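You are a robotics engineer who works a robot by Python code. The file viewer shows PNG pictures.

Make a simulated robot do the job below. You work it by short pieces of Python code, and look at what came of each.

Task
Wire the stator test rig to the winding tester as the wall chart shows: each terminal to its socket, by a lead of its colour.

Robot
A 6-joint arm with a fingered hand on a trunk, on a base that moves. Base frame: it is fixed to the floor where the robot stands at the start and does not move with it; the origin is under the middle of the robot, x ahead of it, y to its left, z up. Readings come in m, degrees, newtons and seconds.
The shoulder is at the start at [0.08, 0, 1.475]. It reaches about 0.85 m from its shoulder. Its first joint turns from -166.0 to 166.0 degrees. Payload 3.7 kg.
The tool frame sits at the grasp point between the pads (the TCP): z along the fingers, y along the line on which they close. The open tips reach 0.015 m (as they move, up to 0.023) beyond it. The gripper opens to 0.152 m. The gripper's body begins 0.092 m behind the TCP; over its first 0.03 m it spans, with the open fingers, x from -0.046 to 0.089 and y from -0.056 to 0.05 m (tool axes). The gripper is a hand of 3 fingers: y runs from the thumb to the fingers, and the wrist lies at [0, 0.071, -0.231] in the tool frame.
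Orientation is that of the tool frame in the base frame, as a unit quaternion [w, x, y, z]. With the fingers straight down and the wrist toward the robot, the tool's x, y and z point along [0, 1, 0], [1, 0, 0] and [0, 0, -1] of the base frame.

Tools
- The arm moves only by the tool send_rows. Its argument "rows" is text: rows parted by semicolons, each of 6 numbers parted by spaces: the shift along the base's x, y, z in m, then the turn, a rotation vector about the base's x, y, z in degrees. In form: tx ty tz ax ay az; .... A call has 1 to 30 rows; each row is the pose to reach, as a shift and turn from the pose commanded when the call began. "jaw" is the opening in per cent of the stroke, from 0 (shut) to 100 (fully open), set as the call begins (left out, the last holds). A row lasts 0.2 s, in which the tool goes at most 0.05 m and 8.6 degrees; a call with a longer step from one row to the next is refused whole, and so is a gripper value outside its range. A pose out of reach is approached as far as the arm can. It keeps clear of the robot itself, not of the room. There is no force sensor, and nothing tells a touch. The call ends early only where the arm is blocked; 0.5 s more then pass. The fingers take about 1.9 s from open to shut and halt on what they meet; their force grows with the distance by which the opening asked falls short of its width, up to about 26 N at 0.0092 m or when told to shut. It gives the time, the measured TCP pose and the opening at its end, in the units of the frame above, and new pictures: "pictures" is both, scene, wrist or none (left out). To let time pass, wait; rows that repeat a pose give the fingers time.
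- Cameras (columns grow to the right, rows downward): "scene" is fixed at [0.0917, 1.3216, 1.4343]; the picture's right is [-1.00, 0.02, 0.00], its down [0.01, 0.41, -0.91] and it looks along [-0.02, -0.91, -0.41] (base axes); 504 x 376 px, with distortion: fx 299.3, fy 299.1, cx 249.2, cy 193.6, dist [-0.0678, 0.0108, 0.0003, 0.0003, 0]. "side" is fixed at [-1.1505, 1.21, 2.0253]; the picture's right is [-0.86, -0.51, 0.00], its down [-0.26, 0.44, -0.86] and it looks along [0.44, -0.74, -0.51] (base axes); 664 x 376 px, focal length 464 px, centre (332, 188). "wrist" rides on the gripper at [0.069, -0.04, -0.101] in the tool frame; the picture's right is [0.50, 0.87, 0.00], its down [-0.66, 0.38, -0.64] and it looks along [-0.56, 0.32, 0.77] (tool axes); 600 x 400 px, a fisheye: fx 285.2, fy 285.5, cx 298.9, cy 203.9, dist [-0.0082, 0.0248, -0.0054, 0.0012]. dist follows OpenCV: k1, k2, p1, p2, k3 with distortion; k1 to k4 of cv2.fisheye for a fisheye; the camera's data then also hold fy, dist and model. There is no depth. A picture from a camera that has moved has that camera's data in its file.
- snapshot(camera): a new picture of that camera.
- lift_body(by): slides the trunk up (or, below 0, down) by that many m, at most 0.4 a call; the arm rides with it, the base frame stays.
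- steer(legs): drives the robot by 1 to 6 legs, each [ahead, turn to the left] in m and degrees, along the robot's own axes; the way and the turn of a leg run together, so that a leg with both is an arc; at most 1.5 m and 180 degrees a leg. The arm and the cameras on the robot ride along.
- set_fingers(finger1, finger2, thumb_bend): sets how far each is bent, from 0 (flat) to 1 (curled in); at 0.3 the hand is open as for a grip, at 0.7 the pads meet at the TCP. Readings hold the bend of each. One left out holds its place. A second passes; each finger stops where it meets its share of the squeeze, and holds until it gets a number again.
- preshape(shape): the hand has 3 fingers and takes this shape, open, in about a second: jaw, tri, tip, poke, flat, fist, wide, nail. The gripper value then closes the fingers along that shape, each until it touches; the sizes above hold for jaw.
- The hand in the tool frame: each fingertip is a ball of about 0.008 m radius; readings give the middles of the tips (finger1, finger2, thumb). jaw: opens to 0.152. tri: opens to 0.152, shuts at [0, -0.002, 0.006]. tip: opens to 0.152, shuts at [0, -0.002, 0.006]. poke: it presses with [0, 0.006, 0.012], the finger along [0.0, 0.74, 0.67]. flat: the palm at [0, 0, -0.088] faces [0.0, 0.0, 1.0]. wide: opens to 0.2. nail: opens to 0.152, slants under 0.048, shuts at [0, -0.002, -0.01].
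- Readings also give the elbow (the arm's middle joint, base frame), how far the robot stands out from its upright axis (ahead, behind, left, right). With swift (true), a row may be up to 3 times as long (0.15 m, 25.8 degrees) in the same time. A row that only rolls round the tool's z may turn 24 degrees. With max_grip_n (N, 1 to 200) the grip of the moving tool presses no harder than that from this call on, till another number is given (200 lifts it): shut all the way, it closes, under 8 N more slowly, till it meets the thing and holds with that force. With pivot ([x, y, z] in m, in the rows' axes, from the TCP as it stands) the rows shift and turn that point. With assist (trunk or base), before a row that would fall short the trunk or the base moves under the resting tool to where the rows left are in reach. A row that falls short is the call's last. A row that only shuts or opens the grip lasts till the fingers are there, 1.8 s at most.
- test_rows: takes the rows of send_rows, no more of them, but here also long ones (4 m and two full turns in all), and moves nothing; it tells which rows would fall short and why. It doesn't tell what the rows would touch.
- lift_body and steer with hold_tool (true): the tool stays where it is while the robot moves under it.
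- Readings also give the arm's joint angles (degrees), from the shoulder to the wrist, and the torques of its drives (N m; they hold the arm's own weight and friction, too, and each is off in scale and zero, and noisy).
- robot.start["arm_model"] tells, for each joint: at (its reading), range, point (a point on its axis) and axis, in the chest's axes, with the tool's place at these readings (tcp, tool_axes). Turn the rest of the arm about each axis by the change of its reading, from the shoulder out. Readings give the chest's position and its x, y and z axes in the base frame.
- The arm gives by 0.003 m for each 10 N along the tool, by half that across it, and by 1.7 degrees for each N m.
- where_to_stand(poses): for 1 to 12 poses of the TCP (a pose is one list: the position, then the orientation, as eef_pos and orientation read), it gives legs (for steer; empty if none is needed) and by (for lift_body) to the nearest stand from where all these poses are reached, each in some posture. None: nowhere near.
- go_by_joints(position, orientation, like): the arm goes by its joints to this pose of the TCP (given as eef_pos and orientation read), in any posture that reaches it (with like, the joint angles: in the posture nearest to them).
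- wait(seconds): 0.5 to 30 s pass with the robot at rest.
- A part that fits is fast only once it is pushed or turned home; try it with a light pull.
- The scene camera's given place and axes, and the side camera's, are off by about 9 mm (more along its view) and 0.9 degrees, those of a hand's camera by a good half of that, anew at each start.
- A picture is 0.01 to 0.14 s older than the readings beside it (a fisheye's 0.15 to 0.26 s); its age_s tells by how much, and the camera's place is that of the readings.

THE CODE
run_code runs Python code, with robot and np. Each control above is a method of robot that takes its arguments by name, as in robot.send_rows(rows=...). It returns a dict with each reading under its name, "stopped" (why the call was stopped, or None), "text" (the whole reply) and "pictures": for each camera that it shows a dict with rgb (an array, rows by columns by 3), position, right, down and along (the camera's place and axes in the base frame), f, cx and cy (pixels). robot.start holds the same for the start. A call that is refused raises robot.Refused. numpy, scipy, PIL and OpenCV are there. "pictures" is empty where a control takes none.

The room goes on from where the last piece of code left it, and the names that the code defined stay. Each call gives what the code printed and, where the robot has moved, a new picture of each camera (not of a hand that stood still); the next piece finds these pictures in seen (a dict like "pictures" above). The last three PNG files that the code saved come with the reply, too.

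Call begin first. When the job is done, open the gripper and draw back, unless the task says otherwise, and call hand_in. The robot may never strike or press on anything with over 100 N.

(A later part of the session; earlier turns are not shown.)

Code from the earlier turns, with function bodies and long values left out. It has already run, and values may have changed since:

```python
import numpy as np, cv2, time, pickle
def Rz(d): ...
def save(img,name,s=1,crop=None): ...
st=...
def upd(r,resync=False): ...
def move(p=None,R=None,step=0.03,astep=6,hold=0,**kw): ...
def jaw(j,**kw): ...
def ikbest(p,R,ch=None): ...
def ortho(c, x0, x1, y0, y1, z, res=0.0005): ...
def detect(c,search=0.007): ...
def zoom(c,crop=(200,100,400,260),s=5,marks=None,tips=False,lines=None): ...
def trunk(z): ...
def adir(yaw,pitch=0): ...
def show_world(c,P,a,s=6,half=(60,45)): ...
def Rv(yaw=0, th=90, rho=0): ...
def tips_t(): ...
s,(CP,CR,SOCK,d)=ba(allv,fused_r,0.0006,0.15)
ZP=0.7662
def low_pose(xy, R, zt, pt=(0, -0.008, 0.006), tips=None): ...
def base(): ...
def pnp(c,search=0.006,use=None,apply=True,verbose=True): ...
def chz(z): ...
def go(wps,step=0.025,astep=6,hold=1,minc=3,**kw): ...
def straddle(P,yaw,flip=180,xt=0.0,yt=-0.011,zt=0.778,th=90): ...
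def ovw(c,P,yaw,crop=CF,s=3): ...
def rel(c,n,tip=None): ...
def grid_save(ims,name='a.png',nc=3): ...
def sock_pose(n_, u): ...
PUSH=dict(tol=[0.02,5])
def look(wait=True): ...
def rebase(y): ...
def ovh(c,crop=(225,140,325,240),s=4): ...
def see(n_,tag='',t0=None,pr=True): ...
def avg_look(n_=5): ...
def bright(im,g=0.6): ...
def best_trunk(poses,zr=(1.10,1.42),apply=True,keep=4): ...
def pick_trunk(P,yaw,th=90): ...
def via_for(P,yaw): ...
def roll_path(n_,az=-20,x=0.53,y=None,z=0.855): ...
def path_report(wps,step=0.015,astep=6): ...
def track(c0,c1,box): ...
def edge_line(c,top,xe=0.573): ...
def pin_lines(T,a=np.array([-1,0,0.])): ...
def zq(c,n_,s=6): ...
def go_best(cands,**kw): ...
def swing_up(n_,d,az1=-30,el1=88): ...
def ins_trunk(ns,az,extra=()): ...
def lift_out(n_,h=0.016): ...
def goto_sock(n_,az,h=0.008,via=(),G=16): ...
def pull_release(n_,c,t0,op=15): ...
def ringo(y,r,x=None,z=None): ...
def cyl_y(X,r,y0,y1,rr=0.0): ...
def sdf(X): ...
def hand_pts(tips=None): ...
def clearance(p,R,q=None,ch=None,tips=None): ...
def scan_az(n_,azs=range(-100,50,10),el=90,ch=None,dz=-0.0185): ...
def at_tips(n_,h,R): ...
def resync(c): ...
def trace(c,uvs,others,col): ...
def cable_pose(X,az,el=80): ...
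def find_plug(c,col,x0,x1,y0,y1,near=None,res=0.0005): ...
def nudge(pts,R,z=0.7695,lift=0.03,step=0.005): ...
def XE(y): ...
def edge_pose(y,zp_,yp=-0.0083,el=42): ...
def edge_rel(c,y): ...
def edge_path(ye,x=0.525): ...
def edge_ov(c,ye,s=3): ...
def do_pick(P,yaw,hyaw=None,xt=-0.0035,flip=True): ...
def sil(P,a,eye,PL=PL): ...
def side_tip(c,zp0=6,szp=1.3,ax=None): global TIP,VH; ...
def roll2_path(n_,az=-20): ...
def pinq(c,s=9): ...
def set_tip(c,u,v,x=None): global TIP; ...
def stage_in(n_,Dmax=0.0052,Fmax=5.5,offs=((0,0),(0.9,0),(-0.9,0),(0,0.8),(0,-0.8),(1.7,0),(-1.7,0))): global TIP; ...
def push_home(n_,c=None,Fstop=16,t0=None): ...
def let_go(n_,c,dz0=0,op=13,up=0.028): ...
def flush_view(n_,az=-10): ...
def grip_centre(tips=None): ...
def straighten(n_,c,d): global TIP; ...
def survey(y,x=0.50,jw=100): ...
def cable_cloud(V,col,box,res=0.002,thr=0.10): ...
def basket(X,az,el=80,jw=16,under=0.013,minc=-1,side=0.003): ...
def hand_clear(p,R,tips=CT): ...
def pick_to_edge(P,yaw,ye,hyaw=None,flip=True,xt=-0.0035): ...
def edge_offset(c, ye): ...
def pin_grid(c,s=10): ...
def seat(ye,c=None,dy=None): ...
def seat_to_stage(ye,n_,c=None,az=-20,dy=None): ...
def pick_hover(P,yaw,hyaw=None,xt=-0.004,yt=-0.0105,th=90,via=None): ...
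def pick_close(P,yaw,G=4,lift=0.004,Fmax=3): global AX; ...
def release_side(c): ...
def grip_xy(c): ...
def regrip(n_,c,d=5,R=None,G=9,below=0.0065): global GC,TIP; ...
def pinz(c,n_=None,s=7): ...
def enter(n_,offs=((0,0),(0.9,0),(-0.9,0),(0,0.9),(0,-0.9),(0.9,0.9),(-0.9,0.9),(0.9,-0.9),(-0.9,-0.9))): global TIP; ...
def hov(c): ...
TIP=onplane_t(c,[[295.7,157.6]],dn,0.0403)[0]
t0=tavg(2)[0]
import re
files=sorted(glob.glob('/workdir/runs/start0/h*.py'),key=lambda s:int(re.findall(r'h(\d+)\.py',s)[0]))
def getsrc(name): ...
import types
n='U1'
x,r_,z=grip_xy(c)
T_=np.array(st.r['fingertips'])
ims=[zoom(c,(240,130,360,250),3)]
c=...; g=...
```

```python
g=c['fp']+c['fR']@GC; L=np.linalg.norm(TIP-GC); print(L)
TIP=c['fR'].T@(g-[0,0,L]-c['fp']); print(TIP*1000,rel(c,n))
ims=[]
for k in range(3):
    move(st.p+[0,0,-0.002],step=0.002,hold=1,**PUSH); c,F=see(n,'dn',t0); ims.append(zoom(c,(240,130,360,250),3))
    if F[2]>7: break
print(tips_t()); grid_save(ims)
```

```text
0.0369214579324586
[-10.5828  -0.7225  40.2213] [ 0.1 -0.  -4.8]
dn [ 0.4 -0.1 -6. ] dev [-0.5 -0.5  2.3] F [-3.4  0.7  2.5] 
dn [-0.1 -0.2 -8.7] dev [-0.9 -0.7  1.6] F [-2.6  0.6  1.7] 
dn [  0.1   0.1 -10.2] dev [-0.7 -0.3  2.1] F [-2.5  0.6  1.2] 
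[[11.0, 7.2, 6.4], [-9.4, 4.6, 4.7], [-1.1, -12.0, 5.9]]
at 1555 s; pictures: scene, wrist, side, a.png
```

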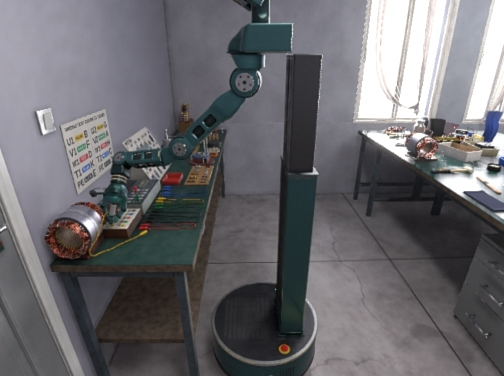

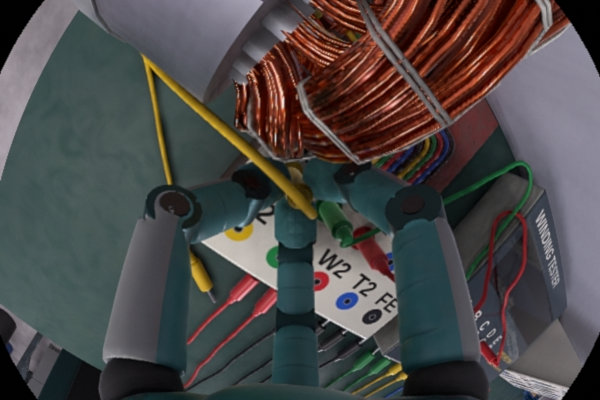

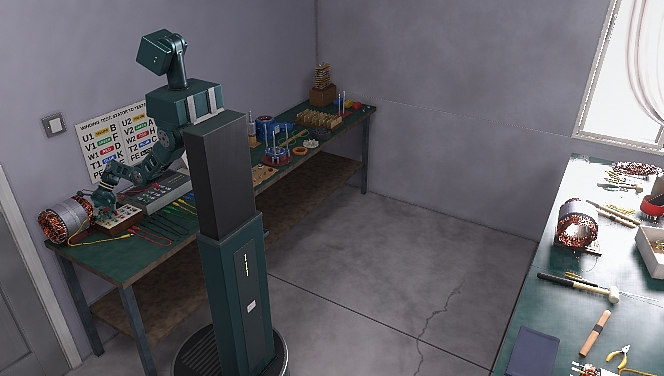

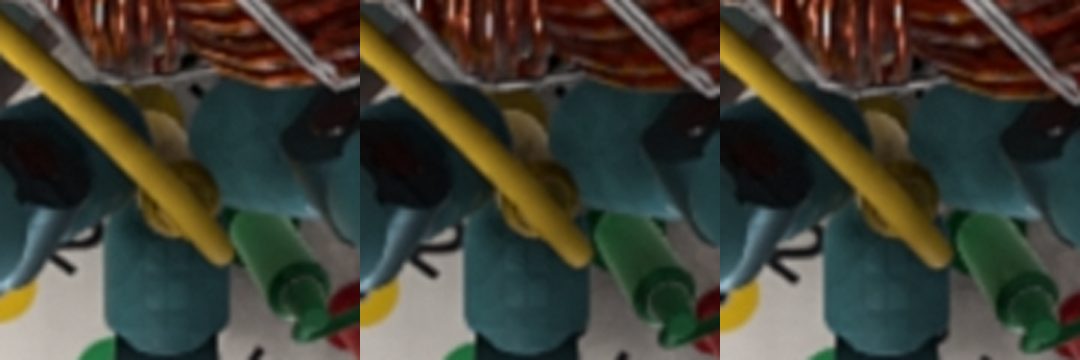

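```python
jaw(0,max_grip_n=14)
c,t0,dep,dz0=push_home(n,t0=t0)
print(clearance(c['fp'],c['fR'],tips=np.array(st.r['fingertips'])))
save(zoom(c,(220,120,380,260),4),'a.png')
```

```text
start [ -0.2   0.2 -10.3] dev [-1.  -0.3  2. ] F [-2.5  1.2  0.4] 
10.3:0N 11.7:4N 13.2:5N 13.6:8N 14.3:11N 18.8:8N 18.8:10N 19.8:14N 20.3:19N lat [0.4 0.4] [[11.5, 6.4, 5.2], [-7.9, 5.2, 4.0], [0.5, -12.3, 5.2]]
(6.3, 'cam', 'stator')
at 1568 s; pictures: scene, wrist, side, a.png
```

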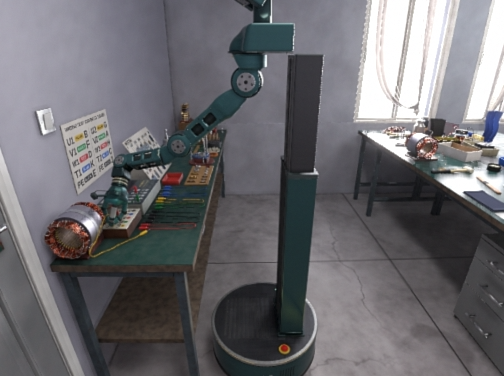

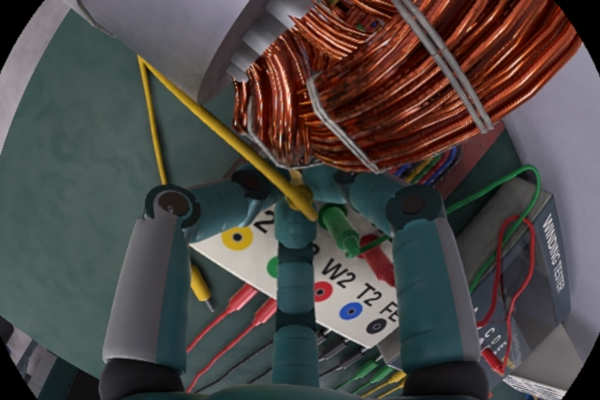

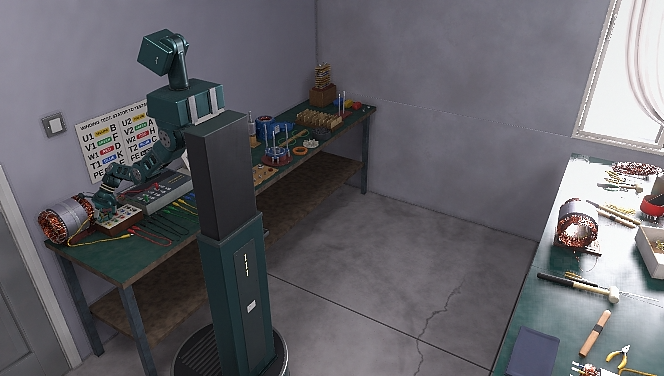

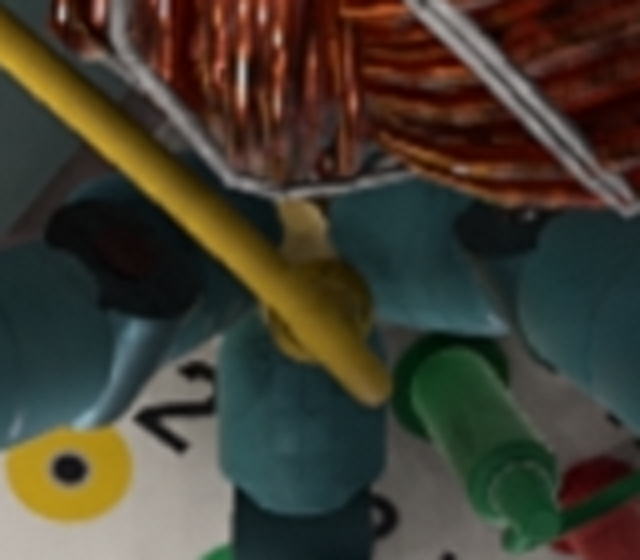

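```python
let_go(n,c,dz0=0.0015,op=15,up=0.012); c=look(); ims=[zoom(c,(180,80,420,290),2)]
move(st.p+[-0.003,0,0.016],step=0.008,hold=1); c=look(); ims.append(zoom(c,(180,80,420,290),2)); grid_save(ims,nc=2); print(st.p)
```

```text
[0.6382 0.2572 0.8574]
at 1573 s; pictures: scene, wrist, side, a.png
```

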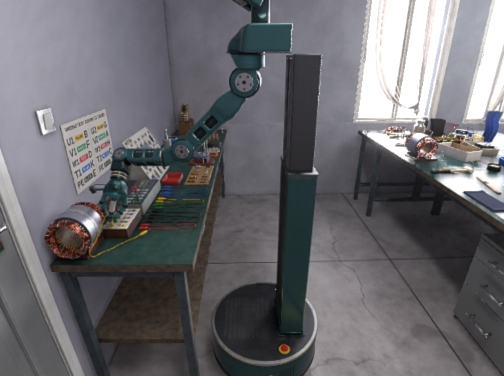

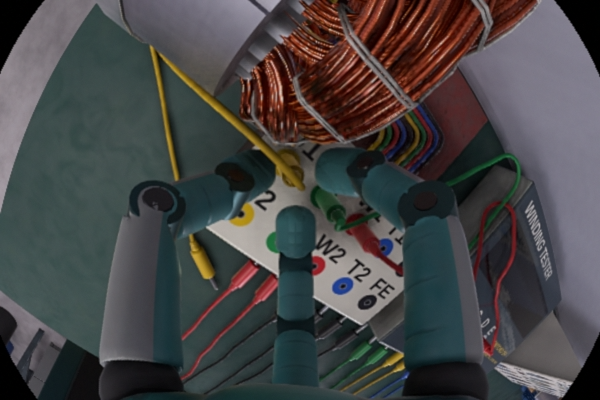

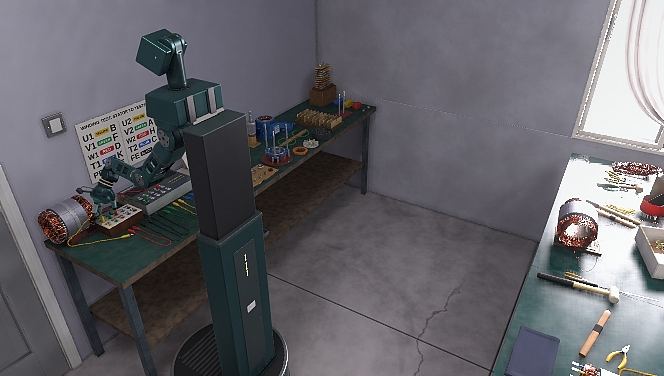

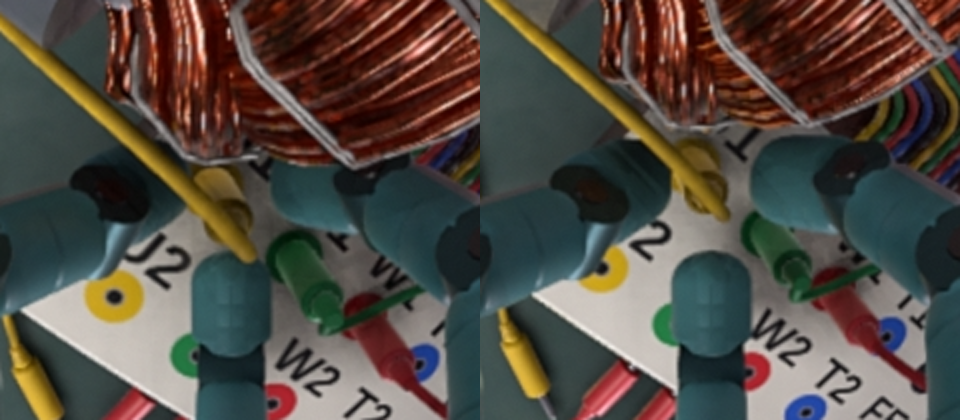

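```python
go([(st.p+[-0.006,-0.002,0.012],st.R),(st.p+[-0.03,-0.01,0.03],st.R)],step=0.008,minc=-3); c=look(); ims=[zoom(c,(180,80,420,290),2)]
go([([0.57,0.235,0.90],Rv(0,55))],step=0.02); jaw(60)
go([([0.565,0.245,0.88],Rv(0,25))],step=0.02); c=avg_look(2); pnp(c); resync(c)
save(bright(show_world(c,*sock_pose(n,(18.6,0,0)),s=6,half=(55,45)),0.8),'b.png')
go([([0.52,0.25,0.90],Rv(0,50))],step=0.03); c=look(); pnp(c)
save(ortho(c,0.40,0.68,0.12,0.45,ZP),'a.png')
```

```text
pnp n=8 med 0.05 px max 0.1; true-cmd [ 0.4 -0.   0.9] [-0.17 -0.43 -0.38]
pnp n=3 med 0.03 px max 0.0; true-cmd [-0.  -0.7  0.3] [-0.12  0.01  0.14]
at 1582 s; pictures: scene, wrist, side, b.png, a.png
```

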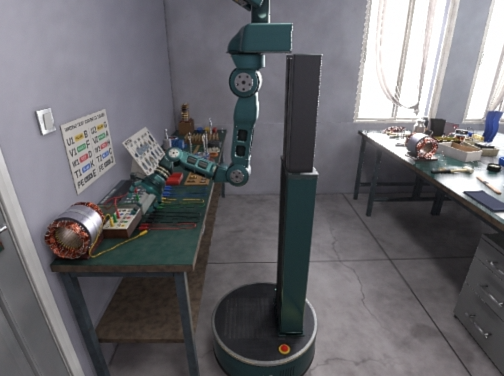

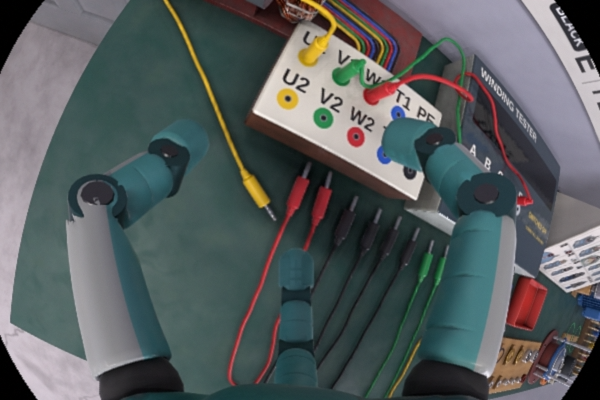

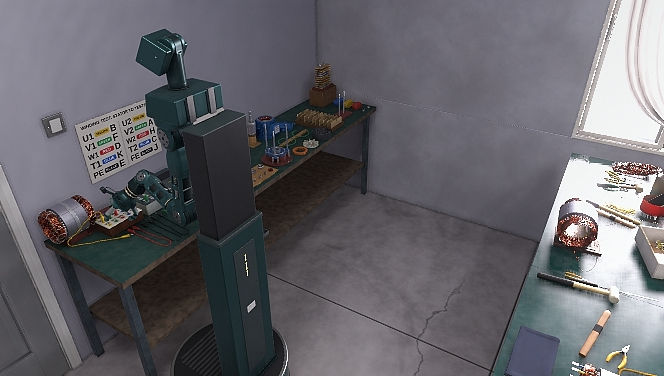

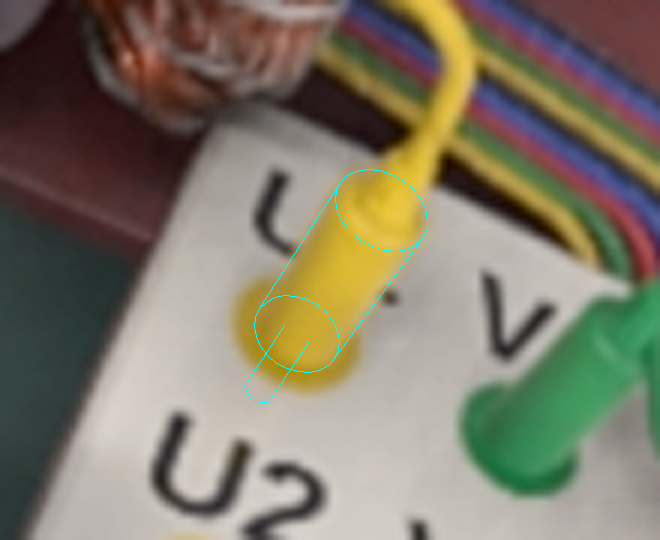

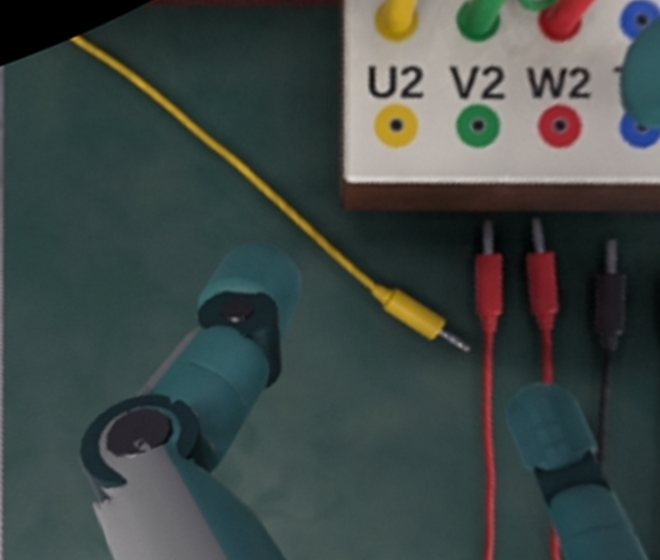

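```python
P,yaw=find_plug(c,'yellow',0.48,0.57,0.2,0.3,near=(0.523,0.243,0.015))
print(getsrc('straddle')); print(getsrc('via_for'))
TO=np.array([[.007,.004,.006],[-.007,.004,.006],[0,-.03,.004]])
for hy in (-125,-135,-145,-160,-180):
    for th in (85,90,95,100):
        o=[]
        for zt_ in (1.22,1.28,1.34,1.40):
            o.append(round(min(ikbest(*straddle(P,hy,xt=-0.004,yt=-0.0105,zt=zt,th=th),chz(zt_))[1] for zt in (0.808,0.765))))
        p,R=straddle(P,hy,xt=-0.004,yt=-0.0105,zt=0.772,th=th)
        print(hy,th,o,clearance(p,R,tips=TO))
```

```text
found [0.5232 0.2434 0.7662] yaw -123.0 scores 0.33 4.00
('h23.py', 'def straddle(P,yaw,flip=180,xt=0.0,yt=-0.011,zt=0.778,th=90):\n    R=Rz(yaw)@Ry(-(90-th))@Rv(flip,90)\n    return np.array([P[0],P[1],zt])-R@np.array([xt,yt,0.006]),R\n')
None
-125 85 [-26, -15, -99, -99] (-5.8, 'kn0', 'box')
-125 90 [-26, -16, -99, -99] (-2.2, 'mid0', 'box')
-125 95 [-25, -16, -3, -99] (0.6, 'mid0', 'box')
-125 100 [-24, -15, -4, -99] (3.7, 'mid0', 'box')
-135 85 [-22, -12, -99, -99] (-6.1, 'mid0', 'box')
-135 90 [-22, -13, -1, -99] (-3.6, 'mid0', 'box')
-135 95 [-21, -13, -1, -99] (-0.3, 'mid0', 'box')
-135 100 [-20, -12, -1, -99] (3.3, 'mid0', 'box')
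-145 85 [-19, -9, -99, -99] (-6.6, 'mid0', 'box')
-145 90 [-18, -9, 2, -99] (-3.7, 'mid0', 'box')
-145 95 [-17, -9, 2, -99] (-0.0, 'mid0', 'box')
-145 100 [-16, -8, 2, -99] (3.9, 'mid0', 'box')
-160 85 [-12, -4, 7, -99] (-5.8, 'kn0', 'box')
-160 90 [-11, -3, 7, -99] (-1.8, 'kn0', 'box')
-160 95 [-10, -2, 7, 19] (2.6, 'mid0', 'box')
-160 100 [-8, -1, 9, 20] (6.8, 'mid0', 'box')
-180 85 [-3, 5, 14, -99] (-3.2, 'kn0', 'box')
-180 90 [-2, 6, 15, 27] (2.4, 'kn0', 'box')
-180 95 [0, 8, 17, 28] (7.9, 'kn0', 'box')
-180 100 [2, 10, 19, 30] (12.5, 'dist1', 'table')
at 1582 s; pictures: none, as the robot has not moved
```

```python
jaw(0,max_grip_n=5); T_=np.array(st.r['fingertips']); print(tips_t())
def face_pose(Pp,yaw_,gap,el=86,zt=0.7692,along=0.002):
    # closed cluster, finger2-thumb face against the plug's left-hand side (seen along the pin); gap = distance axis to ball centres
    a=adir(yaw_); nn=np.cross([0,0,1],a)
    R=Rv(yaw_+120,el); m=(T_[1]+T_[2])/2
    return low_pose(Pp+nn*gap+a*along,R,zt,pt=m,tips=T_),R
piv=P-adir(yaw)*0.040
W=[face_pose(P,yaw,0.0175),face_pose(P,yaw,0.0135)]
for yw in np.linspace(yaw,-176,7)[1:]: W.append(face_pose(piv+adir(yw)*0.040,yw,0.0135))
for p,R in W: print(p.round(4),(p+T_@R.T)[:,2].round(4),[round(ikbest(p,R,chz(z))[1]) for z in (1.25,1.30,1.36)],clearance(p,R,tips=T_))
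print(W[0][0]+T_@W[0][1].T)
```

```text
[[6.5, 3.9, 7.0], [-7.0, 3.9, 6.4], [-0.4, -6.3, 7.1]]
[0.5399 0.2308 0.7763] [0.7698 0.7694 0.7692] [11, 19, 30] (-2.9, 'mid0', 'box')
[0.5366 0.233  0.7763] [0.7698 0.7694 0.7692] [11, 19, 30] (0.1, 'kn0', 'box')
[0.5299 0.2348 0.7763] [0.7698 0.7694 0.7692] [15, 23, 34] (7.3, 'kn0', 'box')
[0.5237 0.2376 0.7763] [0.7698 0.7694 0.7692] [20, 28, 38] (11.1, 'dist1', 'table')
[0.5179 0.2414 0.7763] [0.7698 0.7694 0.7692] [24, 33, 43] (11.1, 'dist1', 'table')
[0.5127 0.246  0.7763] [0.7698 0.7694 0.7692] [28, 37, 49] (11.1, 'dist1', 'table')
[0.5084 0.2513 0.7763] [0.7698 0.7694 0.7692] [32, 37, 43] (11.1, 'dist1', 'table')
[0.5049 0.2572 0.7763] [0.7698 0.7694 0.7692] [23, 26, 31] (11.1, 'dist1', 'table')
[[0.5467 0.2266 0.7698]
 [0.5332 0.2273 0.7694]
 [0.5404 0.2371 0.7692]]
at 1586 s; pictures: scene, wrist, side
```

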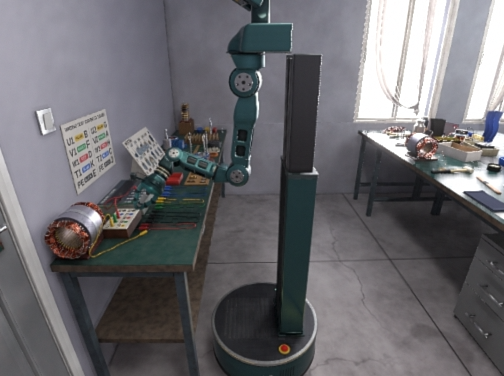

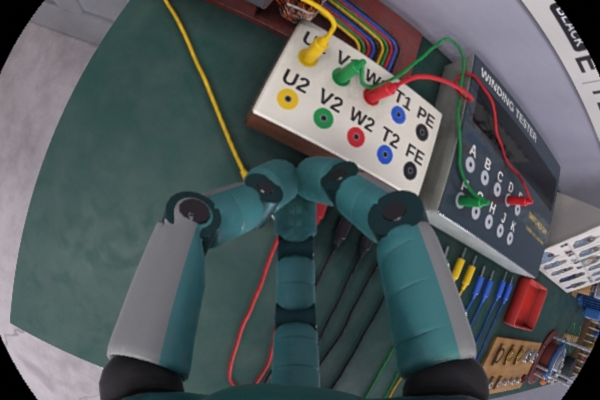

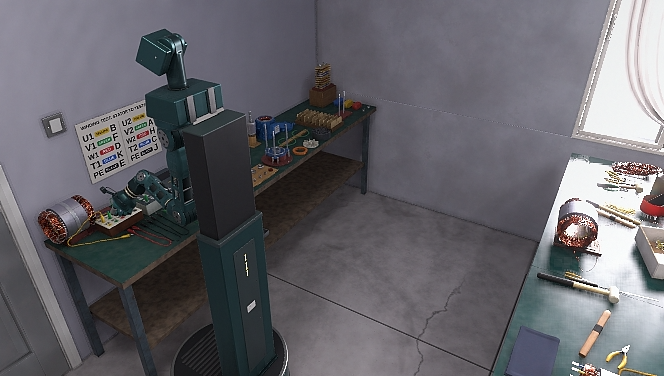

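```python
T_=np.array([[6.8,3.9,6.5],[-6.8,3.9,6.5],[0,-6.8,6.5]])/1000
W=[face_pose(P,yaw,0.0165,el=76,along=-0.001),face_pose(P,yaw,0.0135,el=78,along=-0.001)]
for yw in np.linspace(yaw,-176,7)[1:]: W.append(face_pose(piv+adir(yw)*0.040,yw,0.0135,el=82,along=-0.001))
for p,R in W[:3]: print(p.round(4),(p+T_@R.T)[:,2].round(4),round(ikbest(p,R)[1]),clearance(p,R,tips=T_))
print(W[0][0]+T_@W[0][1].T)
p,R=W[0]
go([(p+[-0.01,0,0.06],R),(p+[0,0,0.02],R)],step=0.025,minc=0); c=look(); pnp(c); dev=c['fp']-c['cp']; print(dev)
go([(p,R)],step=0.008,minc=-1); c=look(); ims=[zoom(c,(180,80,420,290),2)]
go(W[1:5],step=0.004,astep=3,minc=-1); c=look(); ims.append(zoom(c,(180,80,420,290),2))
go(W[5:],step=0.004,astep=3,minc=-1); c=look(); ims.append(zoom(c,(180,80,420,290),2))
move(st.p+[0,-0.004,0.03],step=0.01); go([([0.51,0.26,0.87],Rv(-10,65))]); jaw(50); c=look(); pnp(c)
grid_save(ims,'b.png'); save(ortho(c,0.40,0.68,0.12,0.45,ZP),'a.png')
```

```text
[0.5392 0.2337 0.7772] [0.7725 0.7692 0.7708] 35 (5.6, 'mid0', 'box')
[0.537  0.2354 0.777 ] [0.772  0.7692 0.7706] 34 (6.1, 'mid0', 'box')
[0.5312 0.237  0.7766] [0.7711 0.7692 0.7701] 36 (10.3, 'kn0', 'box')
[[0.5472 0.2294 0.7725]
 [0.534  0.2301 0.7692]
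 [0.5412 0.2404 0.7708]]
pnp n=7 med 0.02 px max 0.0; true-cmd [-0.7 -0.2 -0.1] [0.16 0.01 0.32]
[-0.0007 -0.0002 -0.0001]
pnp n=13 med 0.04 px max 0.1; true-cmd [ 0.1 -0.   0.2] [0.21 0.06 0.14]
at 1601 s; pictures: scene, wrist, side, b.png, a.png
```

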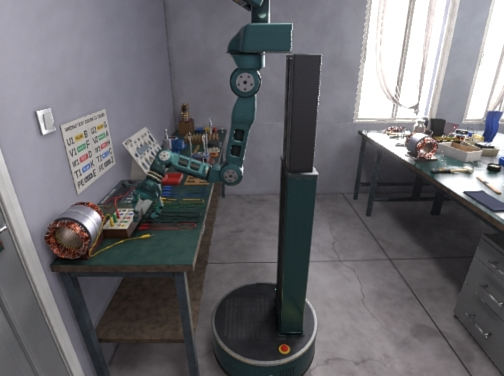

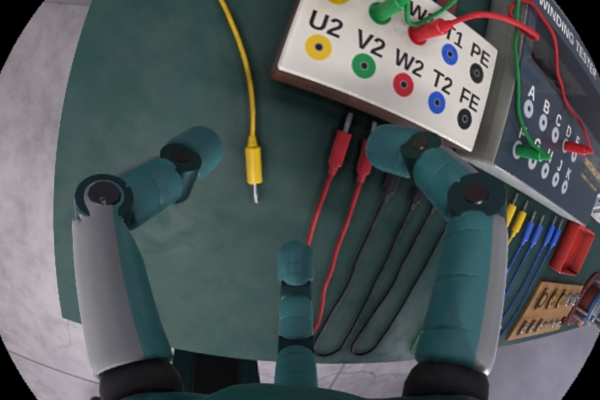

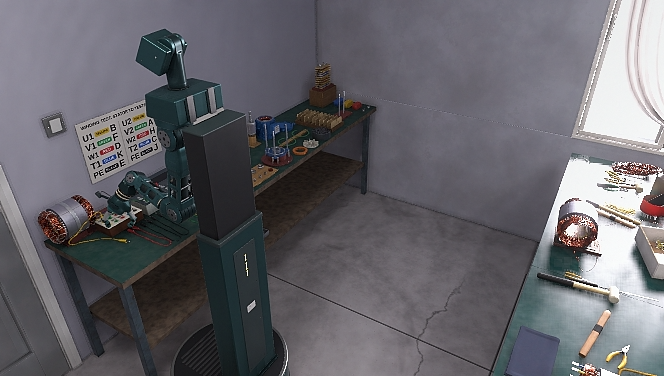

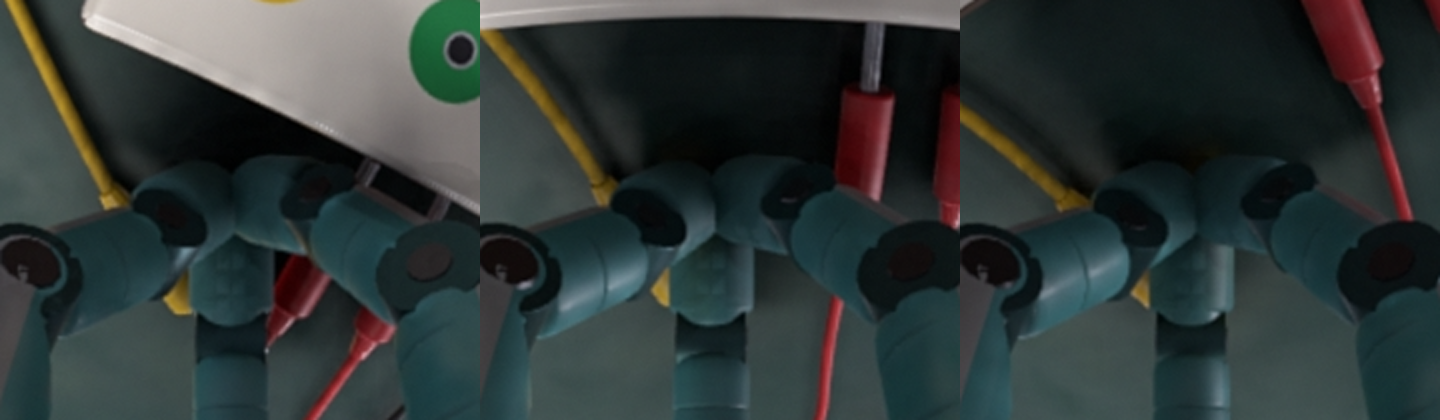

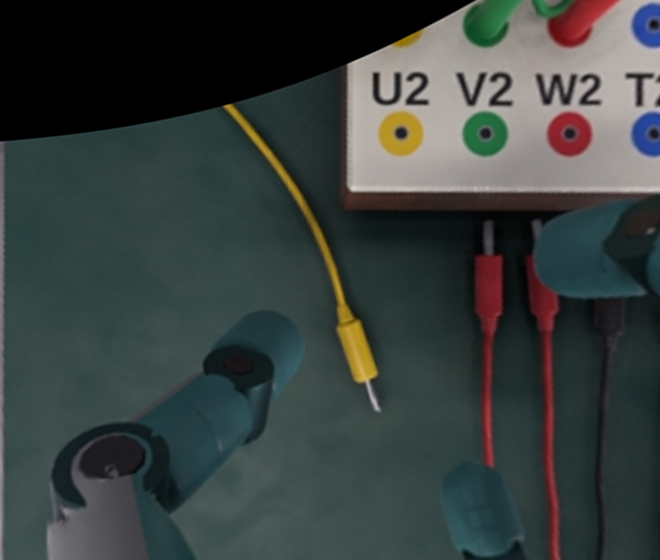

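```python
resync(c); P,yaw=find_plug(c,'yellow',0.46,0.56,0.22,0.32,near=(0.505,0.271,0.015))
for hy in (yaw,yaw-8,yaw-15):
    for th in (90,95):
        o=[round(min(ikbest(*straddle(P,hy,xt=-0.004,yt=-0.0105,zt=zt,th=th),chz(zt_))[1] for zt in (0.808,0.765))) for zt_ in (1.32,1.36,1.38,1.40)]
        p,R=straddle(P,hy,xt=-0.004,yt=-0.0105,zt=0.772,th=th)
        print(round(hy),th,o,clearance(p,R,tips=TO))
print(getsrc('edge_pose')[1]); print(getsrc('edge_rel')); print(getsrc('edge_offset')); print(getsrc('touch_down')[1]); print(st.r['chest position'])
```

```text
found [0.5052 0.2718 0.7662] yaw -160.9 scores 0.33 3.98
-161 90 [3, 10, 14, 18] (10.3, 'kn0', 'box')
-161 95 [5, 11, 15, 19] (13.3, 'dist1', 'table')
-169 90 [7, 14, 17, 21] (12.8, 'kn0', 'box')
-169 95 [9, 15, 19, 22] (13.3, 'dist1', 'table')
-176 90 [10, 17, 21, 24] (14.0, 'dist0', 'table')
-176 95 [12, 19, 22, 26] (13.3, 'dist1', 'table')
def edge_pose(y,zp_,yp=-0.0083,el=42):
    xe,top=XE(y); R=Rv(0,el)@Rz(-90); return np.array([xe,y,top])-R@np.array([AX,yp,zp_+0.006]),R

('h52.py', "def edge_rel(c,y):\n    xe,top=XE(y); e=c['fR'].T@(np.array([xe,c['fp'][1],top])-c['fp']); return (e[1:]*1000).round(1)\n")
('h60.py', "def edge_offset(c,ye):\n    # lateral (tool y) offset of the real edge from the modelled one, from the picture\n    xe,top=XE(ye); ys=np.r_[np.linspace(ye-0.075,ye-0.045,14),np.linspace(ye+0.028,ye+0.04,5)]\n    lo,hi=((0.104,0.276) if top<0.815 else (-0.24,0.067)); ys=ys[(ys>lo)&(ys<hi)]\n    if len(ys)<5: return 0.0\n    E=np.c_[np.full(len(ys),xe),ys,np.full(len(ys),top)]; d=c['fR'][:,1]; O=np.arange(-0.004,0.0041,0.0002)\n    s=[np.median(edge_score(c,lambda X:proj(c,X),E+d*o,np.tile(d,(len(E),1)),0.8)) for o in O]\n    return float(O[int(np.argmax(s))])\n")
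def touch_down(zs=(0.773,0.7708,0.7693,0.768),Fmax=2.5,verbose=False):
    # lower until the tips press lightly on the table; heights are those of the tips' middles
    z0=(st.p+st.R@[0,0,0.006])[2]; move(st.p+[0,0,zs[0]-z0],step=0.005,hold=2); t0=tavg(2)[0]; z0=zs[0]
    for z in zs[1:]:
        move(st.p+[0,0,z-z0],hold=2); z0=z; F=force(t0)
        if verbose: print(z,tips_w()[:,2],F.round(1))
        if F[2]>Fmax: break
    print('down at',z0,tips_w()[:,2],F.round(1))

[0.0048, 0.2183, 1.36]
at 1601 s; pictures: none, as the robot has not moved
```

```python
print(getsrc('shift_base')); print(getsrc('chz'))
jaw(20); go([([0.46,0.23,0.95],Rv(0,45))])
rebase(0.09); print(base(),st.r['chest position'],st.p)
```

```text
('h19.py', "def shift_base(y,x=0.0):\n    b=base(); dy=y-b[1]; dx=x-b[0]; s=1 if dy>0 else -1\n    h=np.degrees(np.arctan2(s*dy,s*dx))   # always turn left, drive forward or back\n    r=robot.steer(legs=[[0,float(h-b[2])],[float(s*np.hypot(dx,dy)),0],[0,float(-h)]]); upd(r,resync=True)\n    print('base',base(),st.r['chest position'])\n\n")
None
tool radius 0.4582903555607515 tool z 1.04
base [ 0.0032  0.0898 -0.5   ] [0.0004, 0.0878, 1.45]
[ 0.0032  0.0898 -0.5   ] [0.0004, 0.0878, 1.45] [0.4585 0.0999 1.0386]
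at 1615 s; pictures: scene, wrist, side
```

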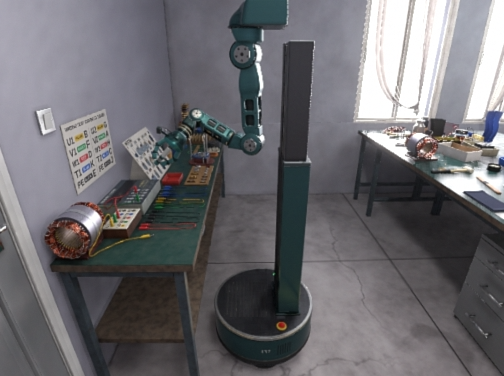

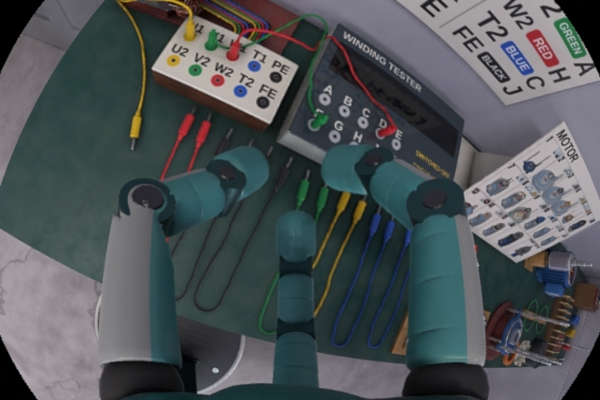

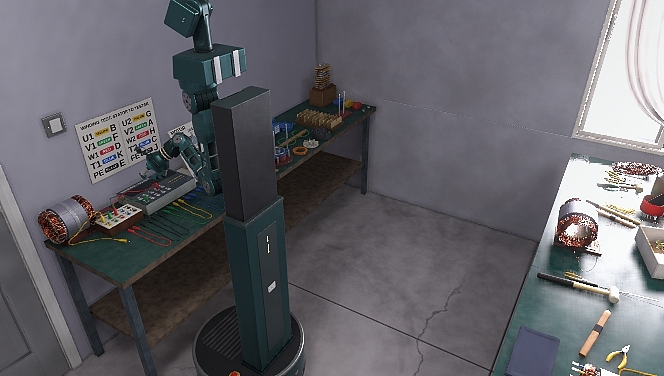

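```python
upd(robot.lift_body(by=-0.11),resync=True); jaw(60)
go([([0.50,0.20,0.90],Rv(0,50))]); c=look(); d=pnp(c,search=0.010); resync(c)
P,yaw=find_plug(c,'yellow',0.46,0.56,0.22,0.32,near=(0.505,0.271,0.015))
print([round(min(ikbest(*straddle(P,yaw,xt=-0.004,yt=-0.0105,zt=zt),chz(zt_))[1] for zt in (0.808,0.765))) for zt_ in (1.26,1.30,1.34,1.38)])
for z in (1.25,1.32):
    print(z,[(a,m,cl[0],cl[2]) for a,m,cl in scan_az('B',ch=chz(z),azs=range(-90,40,15))])
print(getsrc('XE'))
```

```text
pnp n=8 med 0.05 px max 0.1; true-cmd [-0.6  0.2 -1.6] [-0.03 -0.18  0.08]
found [0.5069 0.2769 0.7662] yaw -92.8 scores 0.08 1.89
[-16, -99, -99, -99]
1.25 [(-90, 0, 15.7, 'plug'), (-75, 15, 11.0, 'plug'), (-60, 29, 11.1, 'plug'), (-45, 25, 16.0, 'plug'), (-30, 19, 18.4, 'tester'), (-15, 14, 18.4, 'tester'), (0, -99, 18.4, 'tester'), (15, -99, 18.4, 'tester'), (30, -99, 15.7, 'plug')]
1.32 [(-90, 1, 15.7, 'plug'), (-75, 18, 11.0, 'plug'), (-60, 35, 11.1, 'plug'), (-45, 36, 16.0, 'plug'), (-30, 28, 18.4, 'tester'), (-15, -99, 18.4, 'tester'), (0, -99, 18.4, 'tester'), (15, -99, 18.4, 'tester'), (30, -99, 15.7, 'plug')]
('h52.py', 'def XE(y): return (0.5755,0.81) if y>0.09 else (0.5737,0.82)\n')
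at 1620 s; pictures: scene, wrist, side
```

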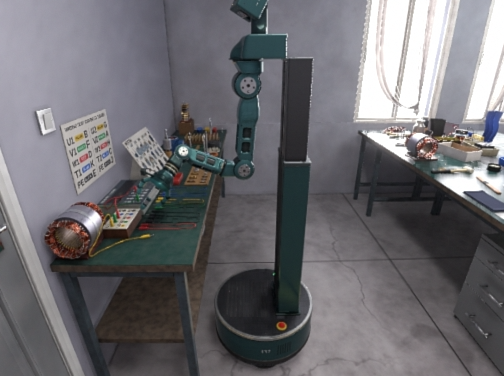

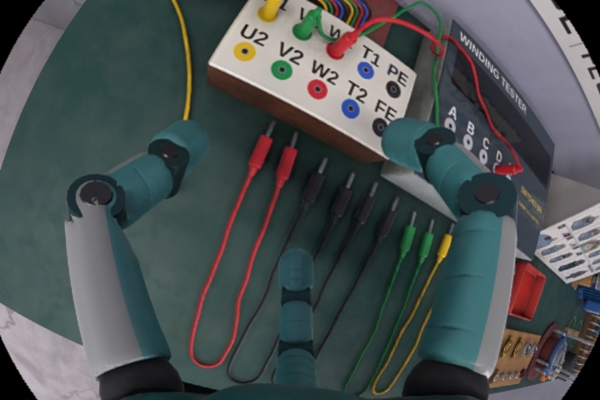

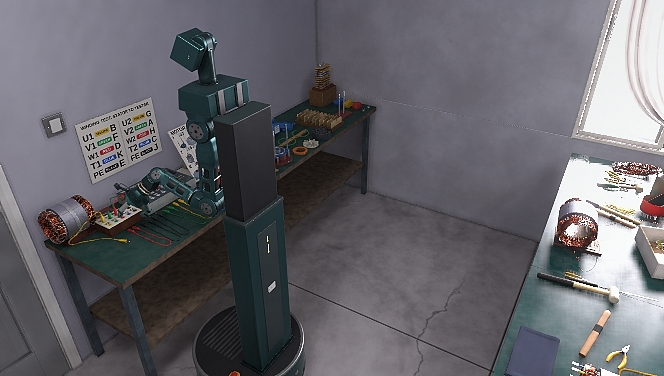

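```python
P=np.array([0.5052,0.2718,ZP]); yaw=-160.9
print([round(min(ikbest(*straddle(P,yaw,xt=-0.004,yt=-0.0105,zt=zt),chz(zt_))[1] for zt in (0.808,0.765))) for zt_ in (1.26,1.30,1.34,1.38)])
jaw(20); pick_trunk(P,yaw)
c,P,yaw=pick_hover(P,yaw,xt=-0.0035,via=[([0.50,0.25,0.86],Rv(8,70))]); save(ovw(c,P,yaw),'a.png')
```

```text
[6, 12, 19, 26]
trunk 1.37 margin 24 (now 1.34: 19)
plug [0.5054 0.2718 0.7662] yaw -160.3 score 3.84
clearance at surface (9.3, 'kn0', 'box')
at 1630 s; pictures: scene, wrist, side, a.png
```

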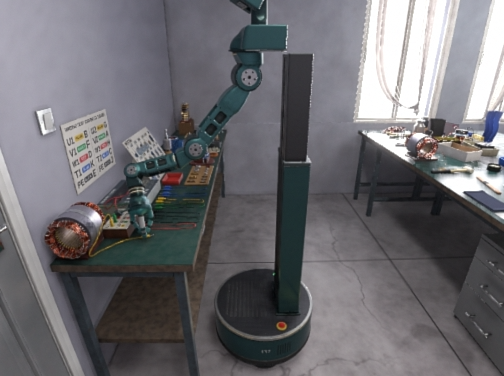

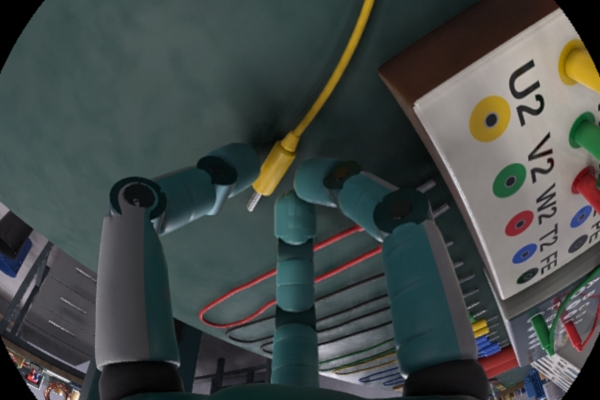

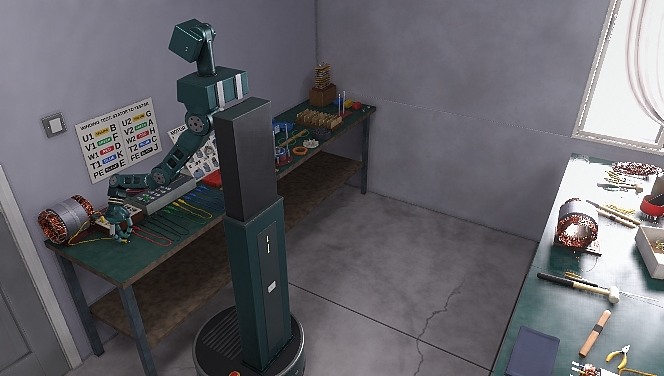

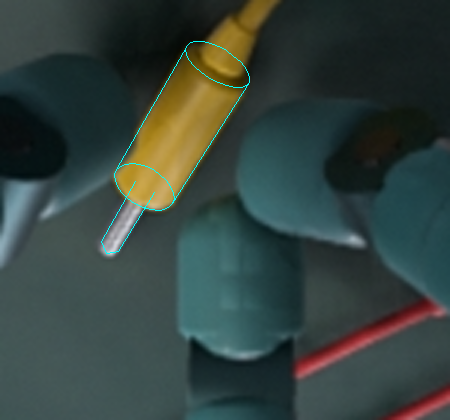

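```python
def edge_path_u(ye):
    p,R=edge_pose(ye,0.020); y=st.p[1]; x=min(0.52,st.p[0]); az=np.degrees(np.arctan2(st.R[1,0],st.R[0,0]))
    return [([x,y,0.805],Rv(az*0.6,78)),([min(0.525,x+0.015),0.6*y+0.4*ye,0.835],Rv(0,58)@Rz(-30)),(p+[-0.015,0,0.006],Rv(0,45)@Rz(-75)),(p,R)]
ye=0.19
path_report(edge_path_u(ye))
c,ims,held=pick_close(P,yaw)
if held:
    go(edge_path_u(ye),step=0.012,astep=5,minc=1); c=look(); print(tips_t(),edge_rel(c,ye)); ims.append(edge_ov(c,ye)[:420])
grid_save([cv2.resize(i,(330,308)) for i in ims],nc=4)
```

```text
margins [30, 33, 32, 28, 24, 23, 26] jump 8 (24.4, 'mid0', 'box')
down at 0.7676711016188189 [0.7704 0.7706 0.7705] [ 0.9 -0.3  4.1]
plug [0.5061 0.2726 0.7662] yaw -160.8 score 3.75 tool [ -3.4 -11.5   8.7]
[[5.5, 2.9, 7.1], [-6.1, 4.4, 6.6], [0.2, -20.1, 5.5]]
[[5.5, 2.9, 7.1], [-6.1, 4.4, 6.6], [0.2, -20.1, 5.5]]
HELD
[[5.5, 2.9, 7.1], [-6.1, 4.4, 6.6], [0.2, -20.1, 5.5]] [-8.  26.3]
at 1644 s; pictures: scene, wrist, side, a.png
```

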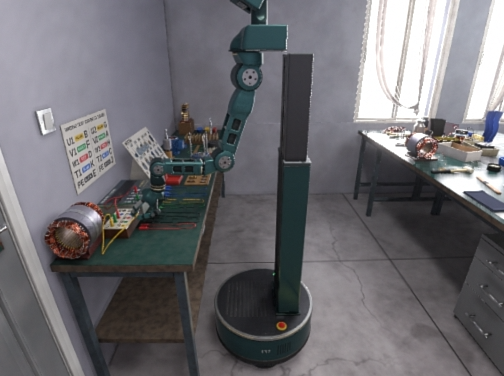

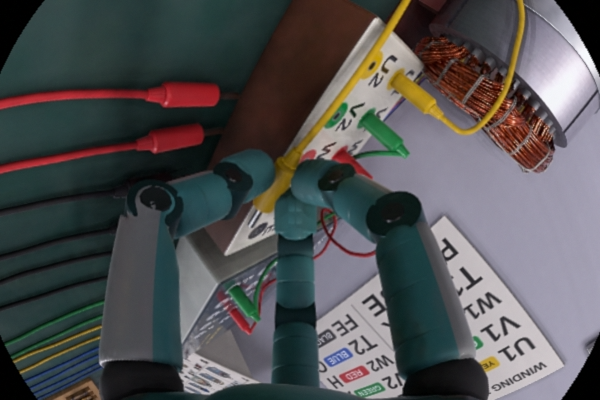

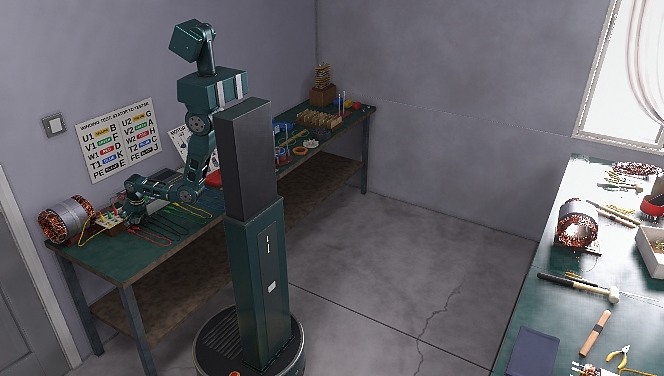

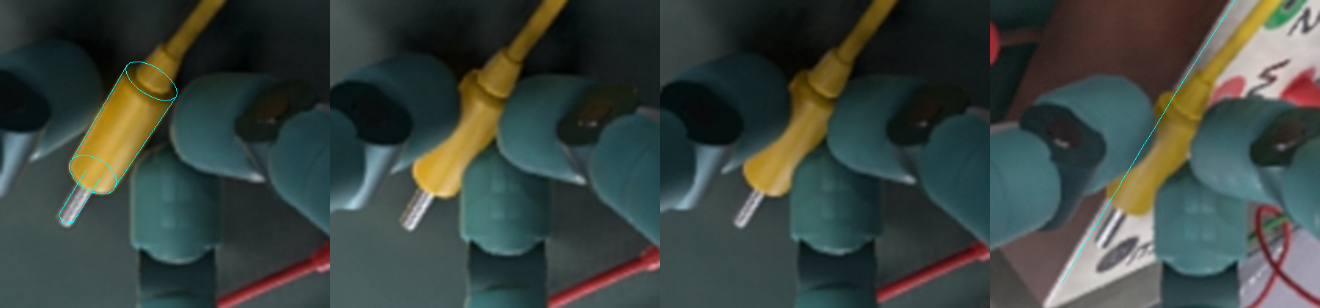

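```python
c,ims,ok=seat(ye,c=c)
grid_save([cv2.resize(i,(330,330)) for i in ims],nc=4)
if ok:
    move(st.p+[-0.01,0,0.005],step=0.005); trunk(1.31)
    for n_,az in (('FE',-20),('FE',-10),('FE',0),('H',-20),('G',-20),('J',-20)):
        print(n_,az,end=' '); path_report(roll2_path(n_,az))
```

```text
edge offset -1.6 rel 0.3
contact at 8.5 Ft [ 0.8 -2.1 -4.8] [[5.5, 2.9, 7.1], [-6.1, 4.4, 6.6], [0.2, -20.1, 5.5]]
[[5.2, 3.0, 7.4], [-5.7, 2.8, 6.6], [-0.1, -19.9, 5.3]]
SEATED
FE -20 margins [15, 25, 38, 40, 45, 51, 59] jump 27 (21.3, 'mid1', 'box')
FE -10 margins [15, 25, 38, 40, 45, 51, 60] jump 11 (19.8, 'mid1', 'box')
FE 0 margins [15, 25, 38, 40, 45, 52, 61] jump 9 (17.8, 'mid1', 'box')
H -20 margins [15, 24, 36, 38, 44, 51, 59, 64] jump 7 (19.1, 'mid1', 'tester')
G -20 margins [15, 24, 36, 38, 43, 50, 57, 62] jump 8 (7.4, 'dist2', 'plug')
J -20 margins [15, 24, 35, 38, 44, 52, 58, 64] jump 6 (19.1, 'mid1', 'tester')
at 1656 s; pictures: scene, wrist, side, a.png
```

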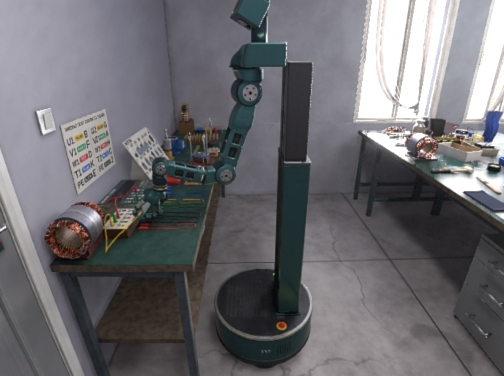

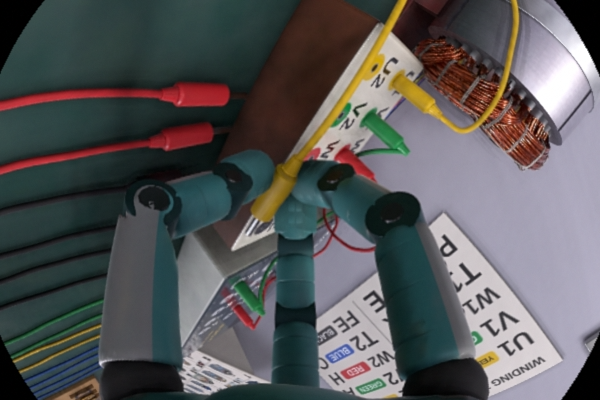

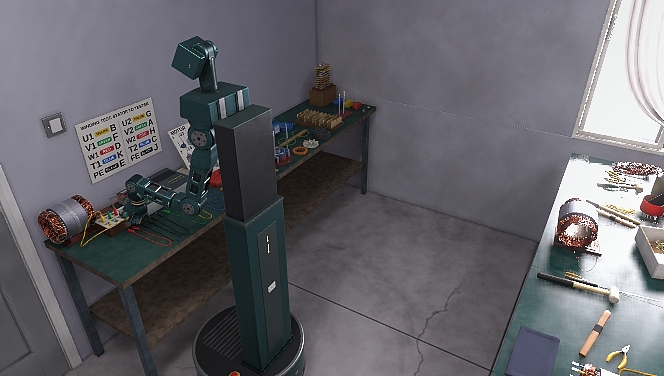

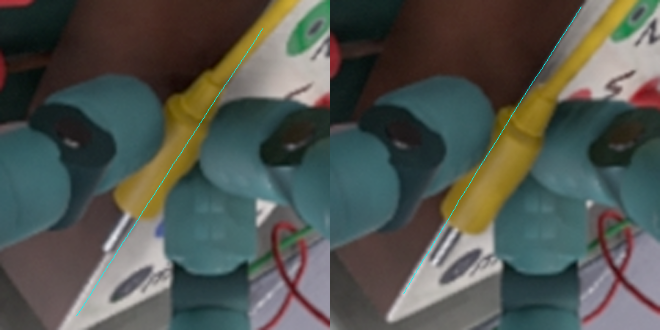

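```python
def roll_to(n_,az=-20):
    go(roll2_path(n_,az),step=0.015,astep=5,minc=1)
    c=avg_look(4); pnp(c); print(tips_t()); side_tip(c); print(rel(c,n_)); save(np.hstack([cv2.resize(ovh(c,(225,145,325,245)),(340,340)),pin_grid(c)]),'b.png'); return c
n='FE'; c=roll_to(n,-10); print(AX)
```

```text
pnp n=4 med 0.07 px max 0.1; true-cmd [ 1.1  0.1 -0.9] [-0.3   0.15 -0.05]
[[5.2, 3.0, 7.4], [-5.7, 2.8, 6.6], [-0.1, -19.9, 5.3]]
VH [ -4.   -8.2   4.4 -89.5   0.1] score 2.94 TIP [-36.8  -8.3   4.4] px [247.4 234.2]
[-12.5   4.1   5.8]
grid origin 231 212 scale 10
-0.0033720845201768725
at 1661 s; pictures: scene, wrist, side, b.png
```

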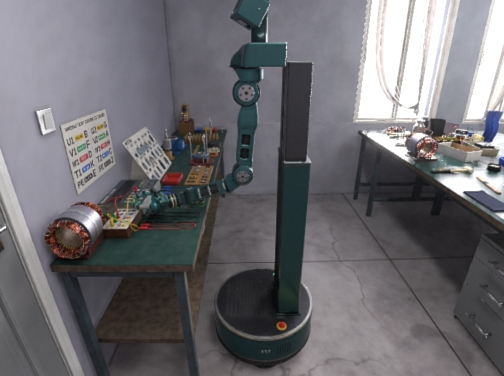

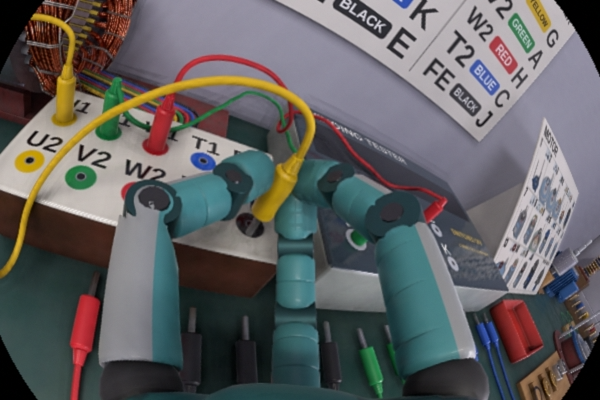

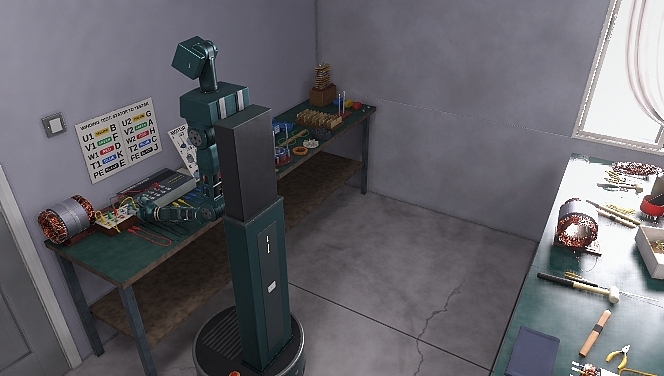

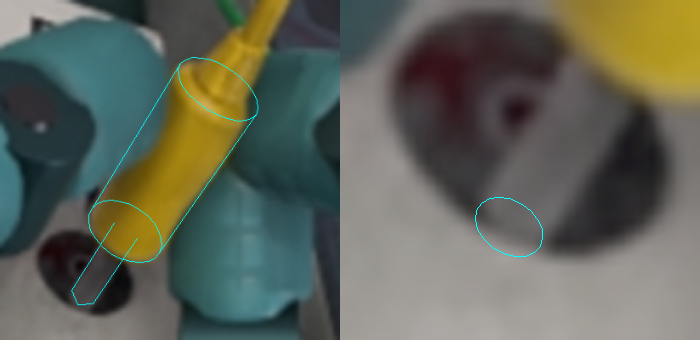

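```python
set_tip(c,248.1,233.5,AX-0.0327); print(TIP*1000)
c,ims,d=stage_in(n); grid_save(ims,nc=4)
```

```text
TIP [-36.1  -8.2   4.3]
[-36.0721  -8.1515   4.2979]
servo 4 [-0.5 -0.1  1.3]
dn [-0.5  0.2 -1. ] dev [ 0.4  0.  -0.9] F [ 0.1 -0.5  0.6] 
dn [-0.1  0.2 -2.4] dev [ 0.8  0.1 -0.5] F [ 1.2 -0.2  0.4] 
dn [-0.1  0.3 -3.6] dev [0.8 0.2 0.2] F [ 1.1 -0.8  3. ] 
dn [-0.1  0.3 -3.9] dev [0.7 0.2 1.7] F [ 0.8 -0.4  4.4] 
dn [-0.1  0.2 -4.3] dev [0.6 0.2 3.1] F [ 1.8 -0.4  7.2] 
STAGED (0, 0) depth 4.3 [[5.2, 3.0, 7.4], [-5.5, 3.4, 6.6], [-0.1, -19.9, 5.3]]
at 1674 s; pictures: scene, wrist, side, a.png
```

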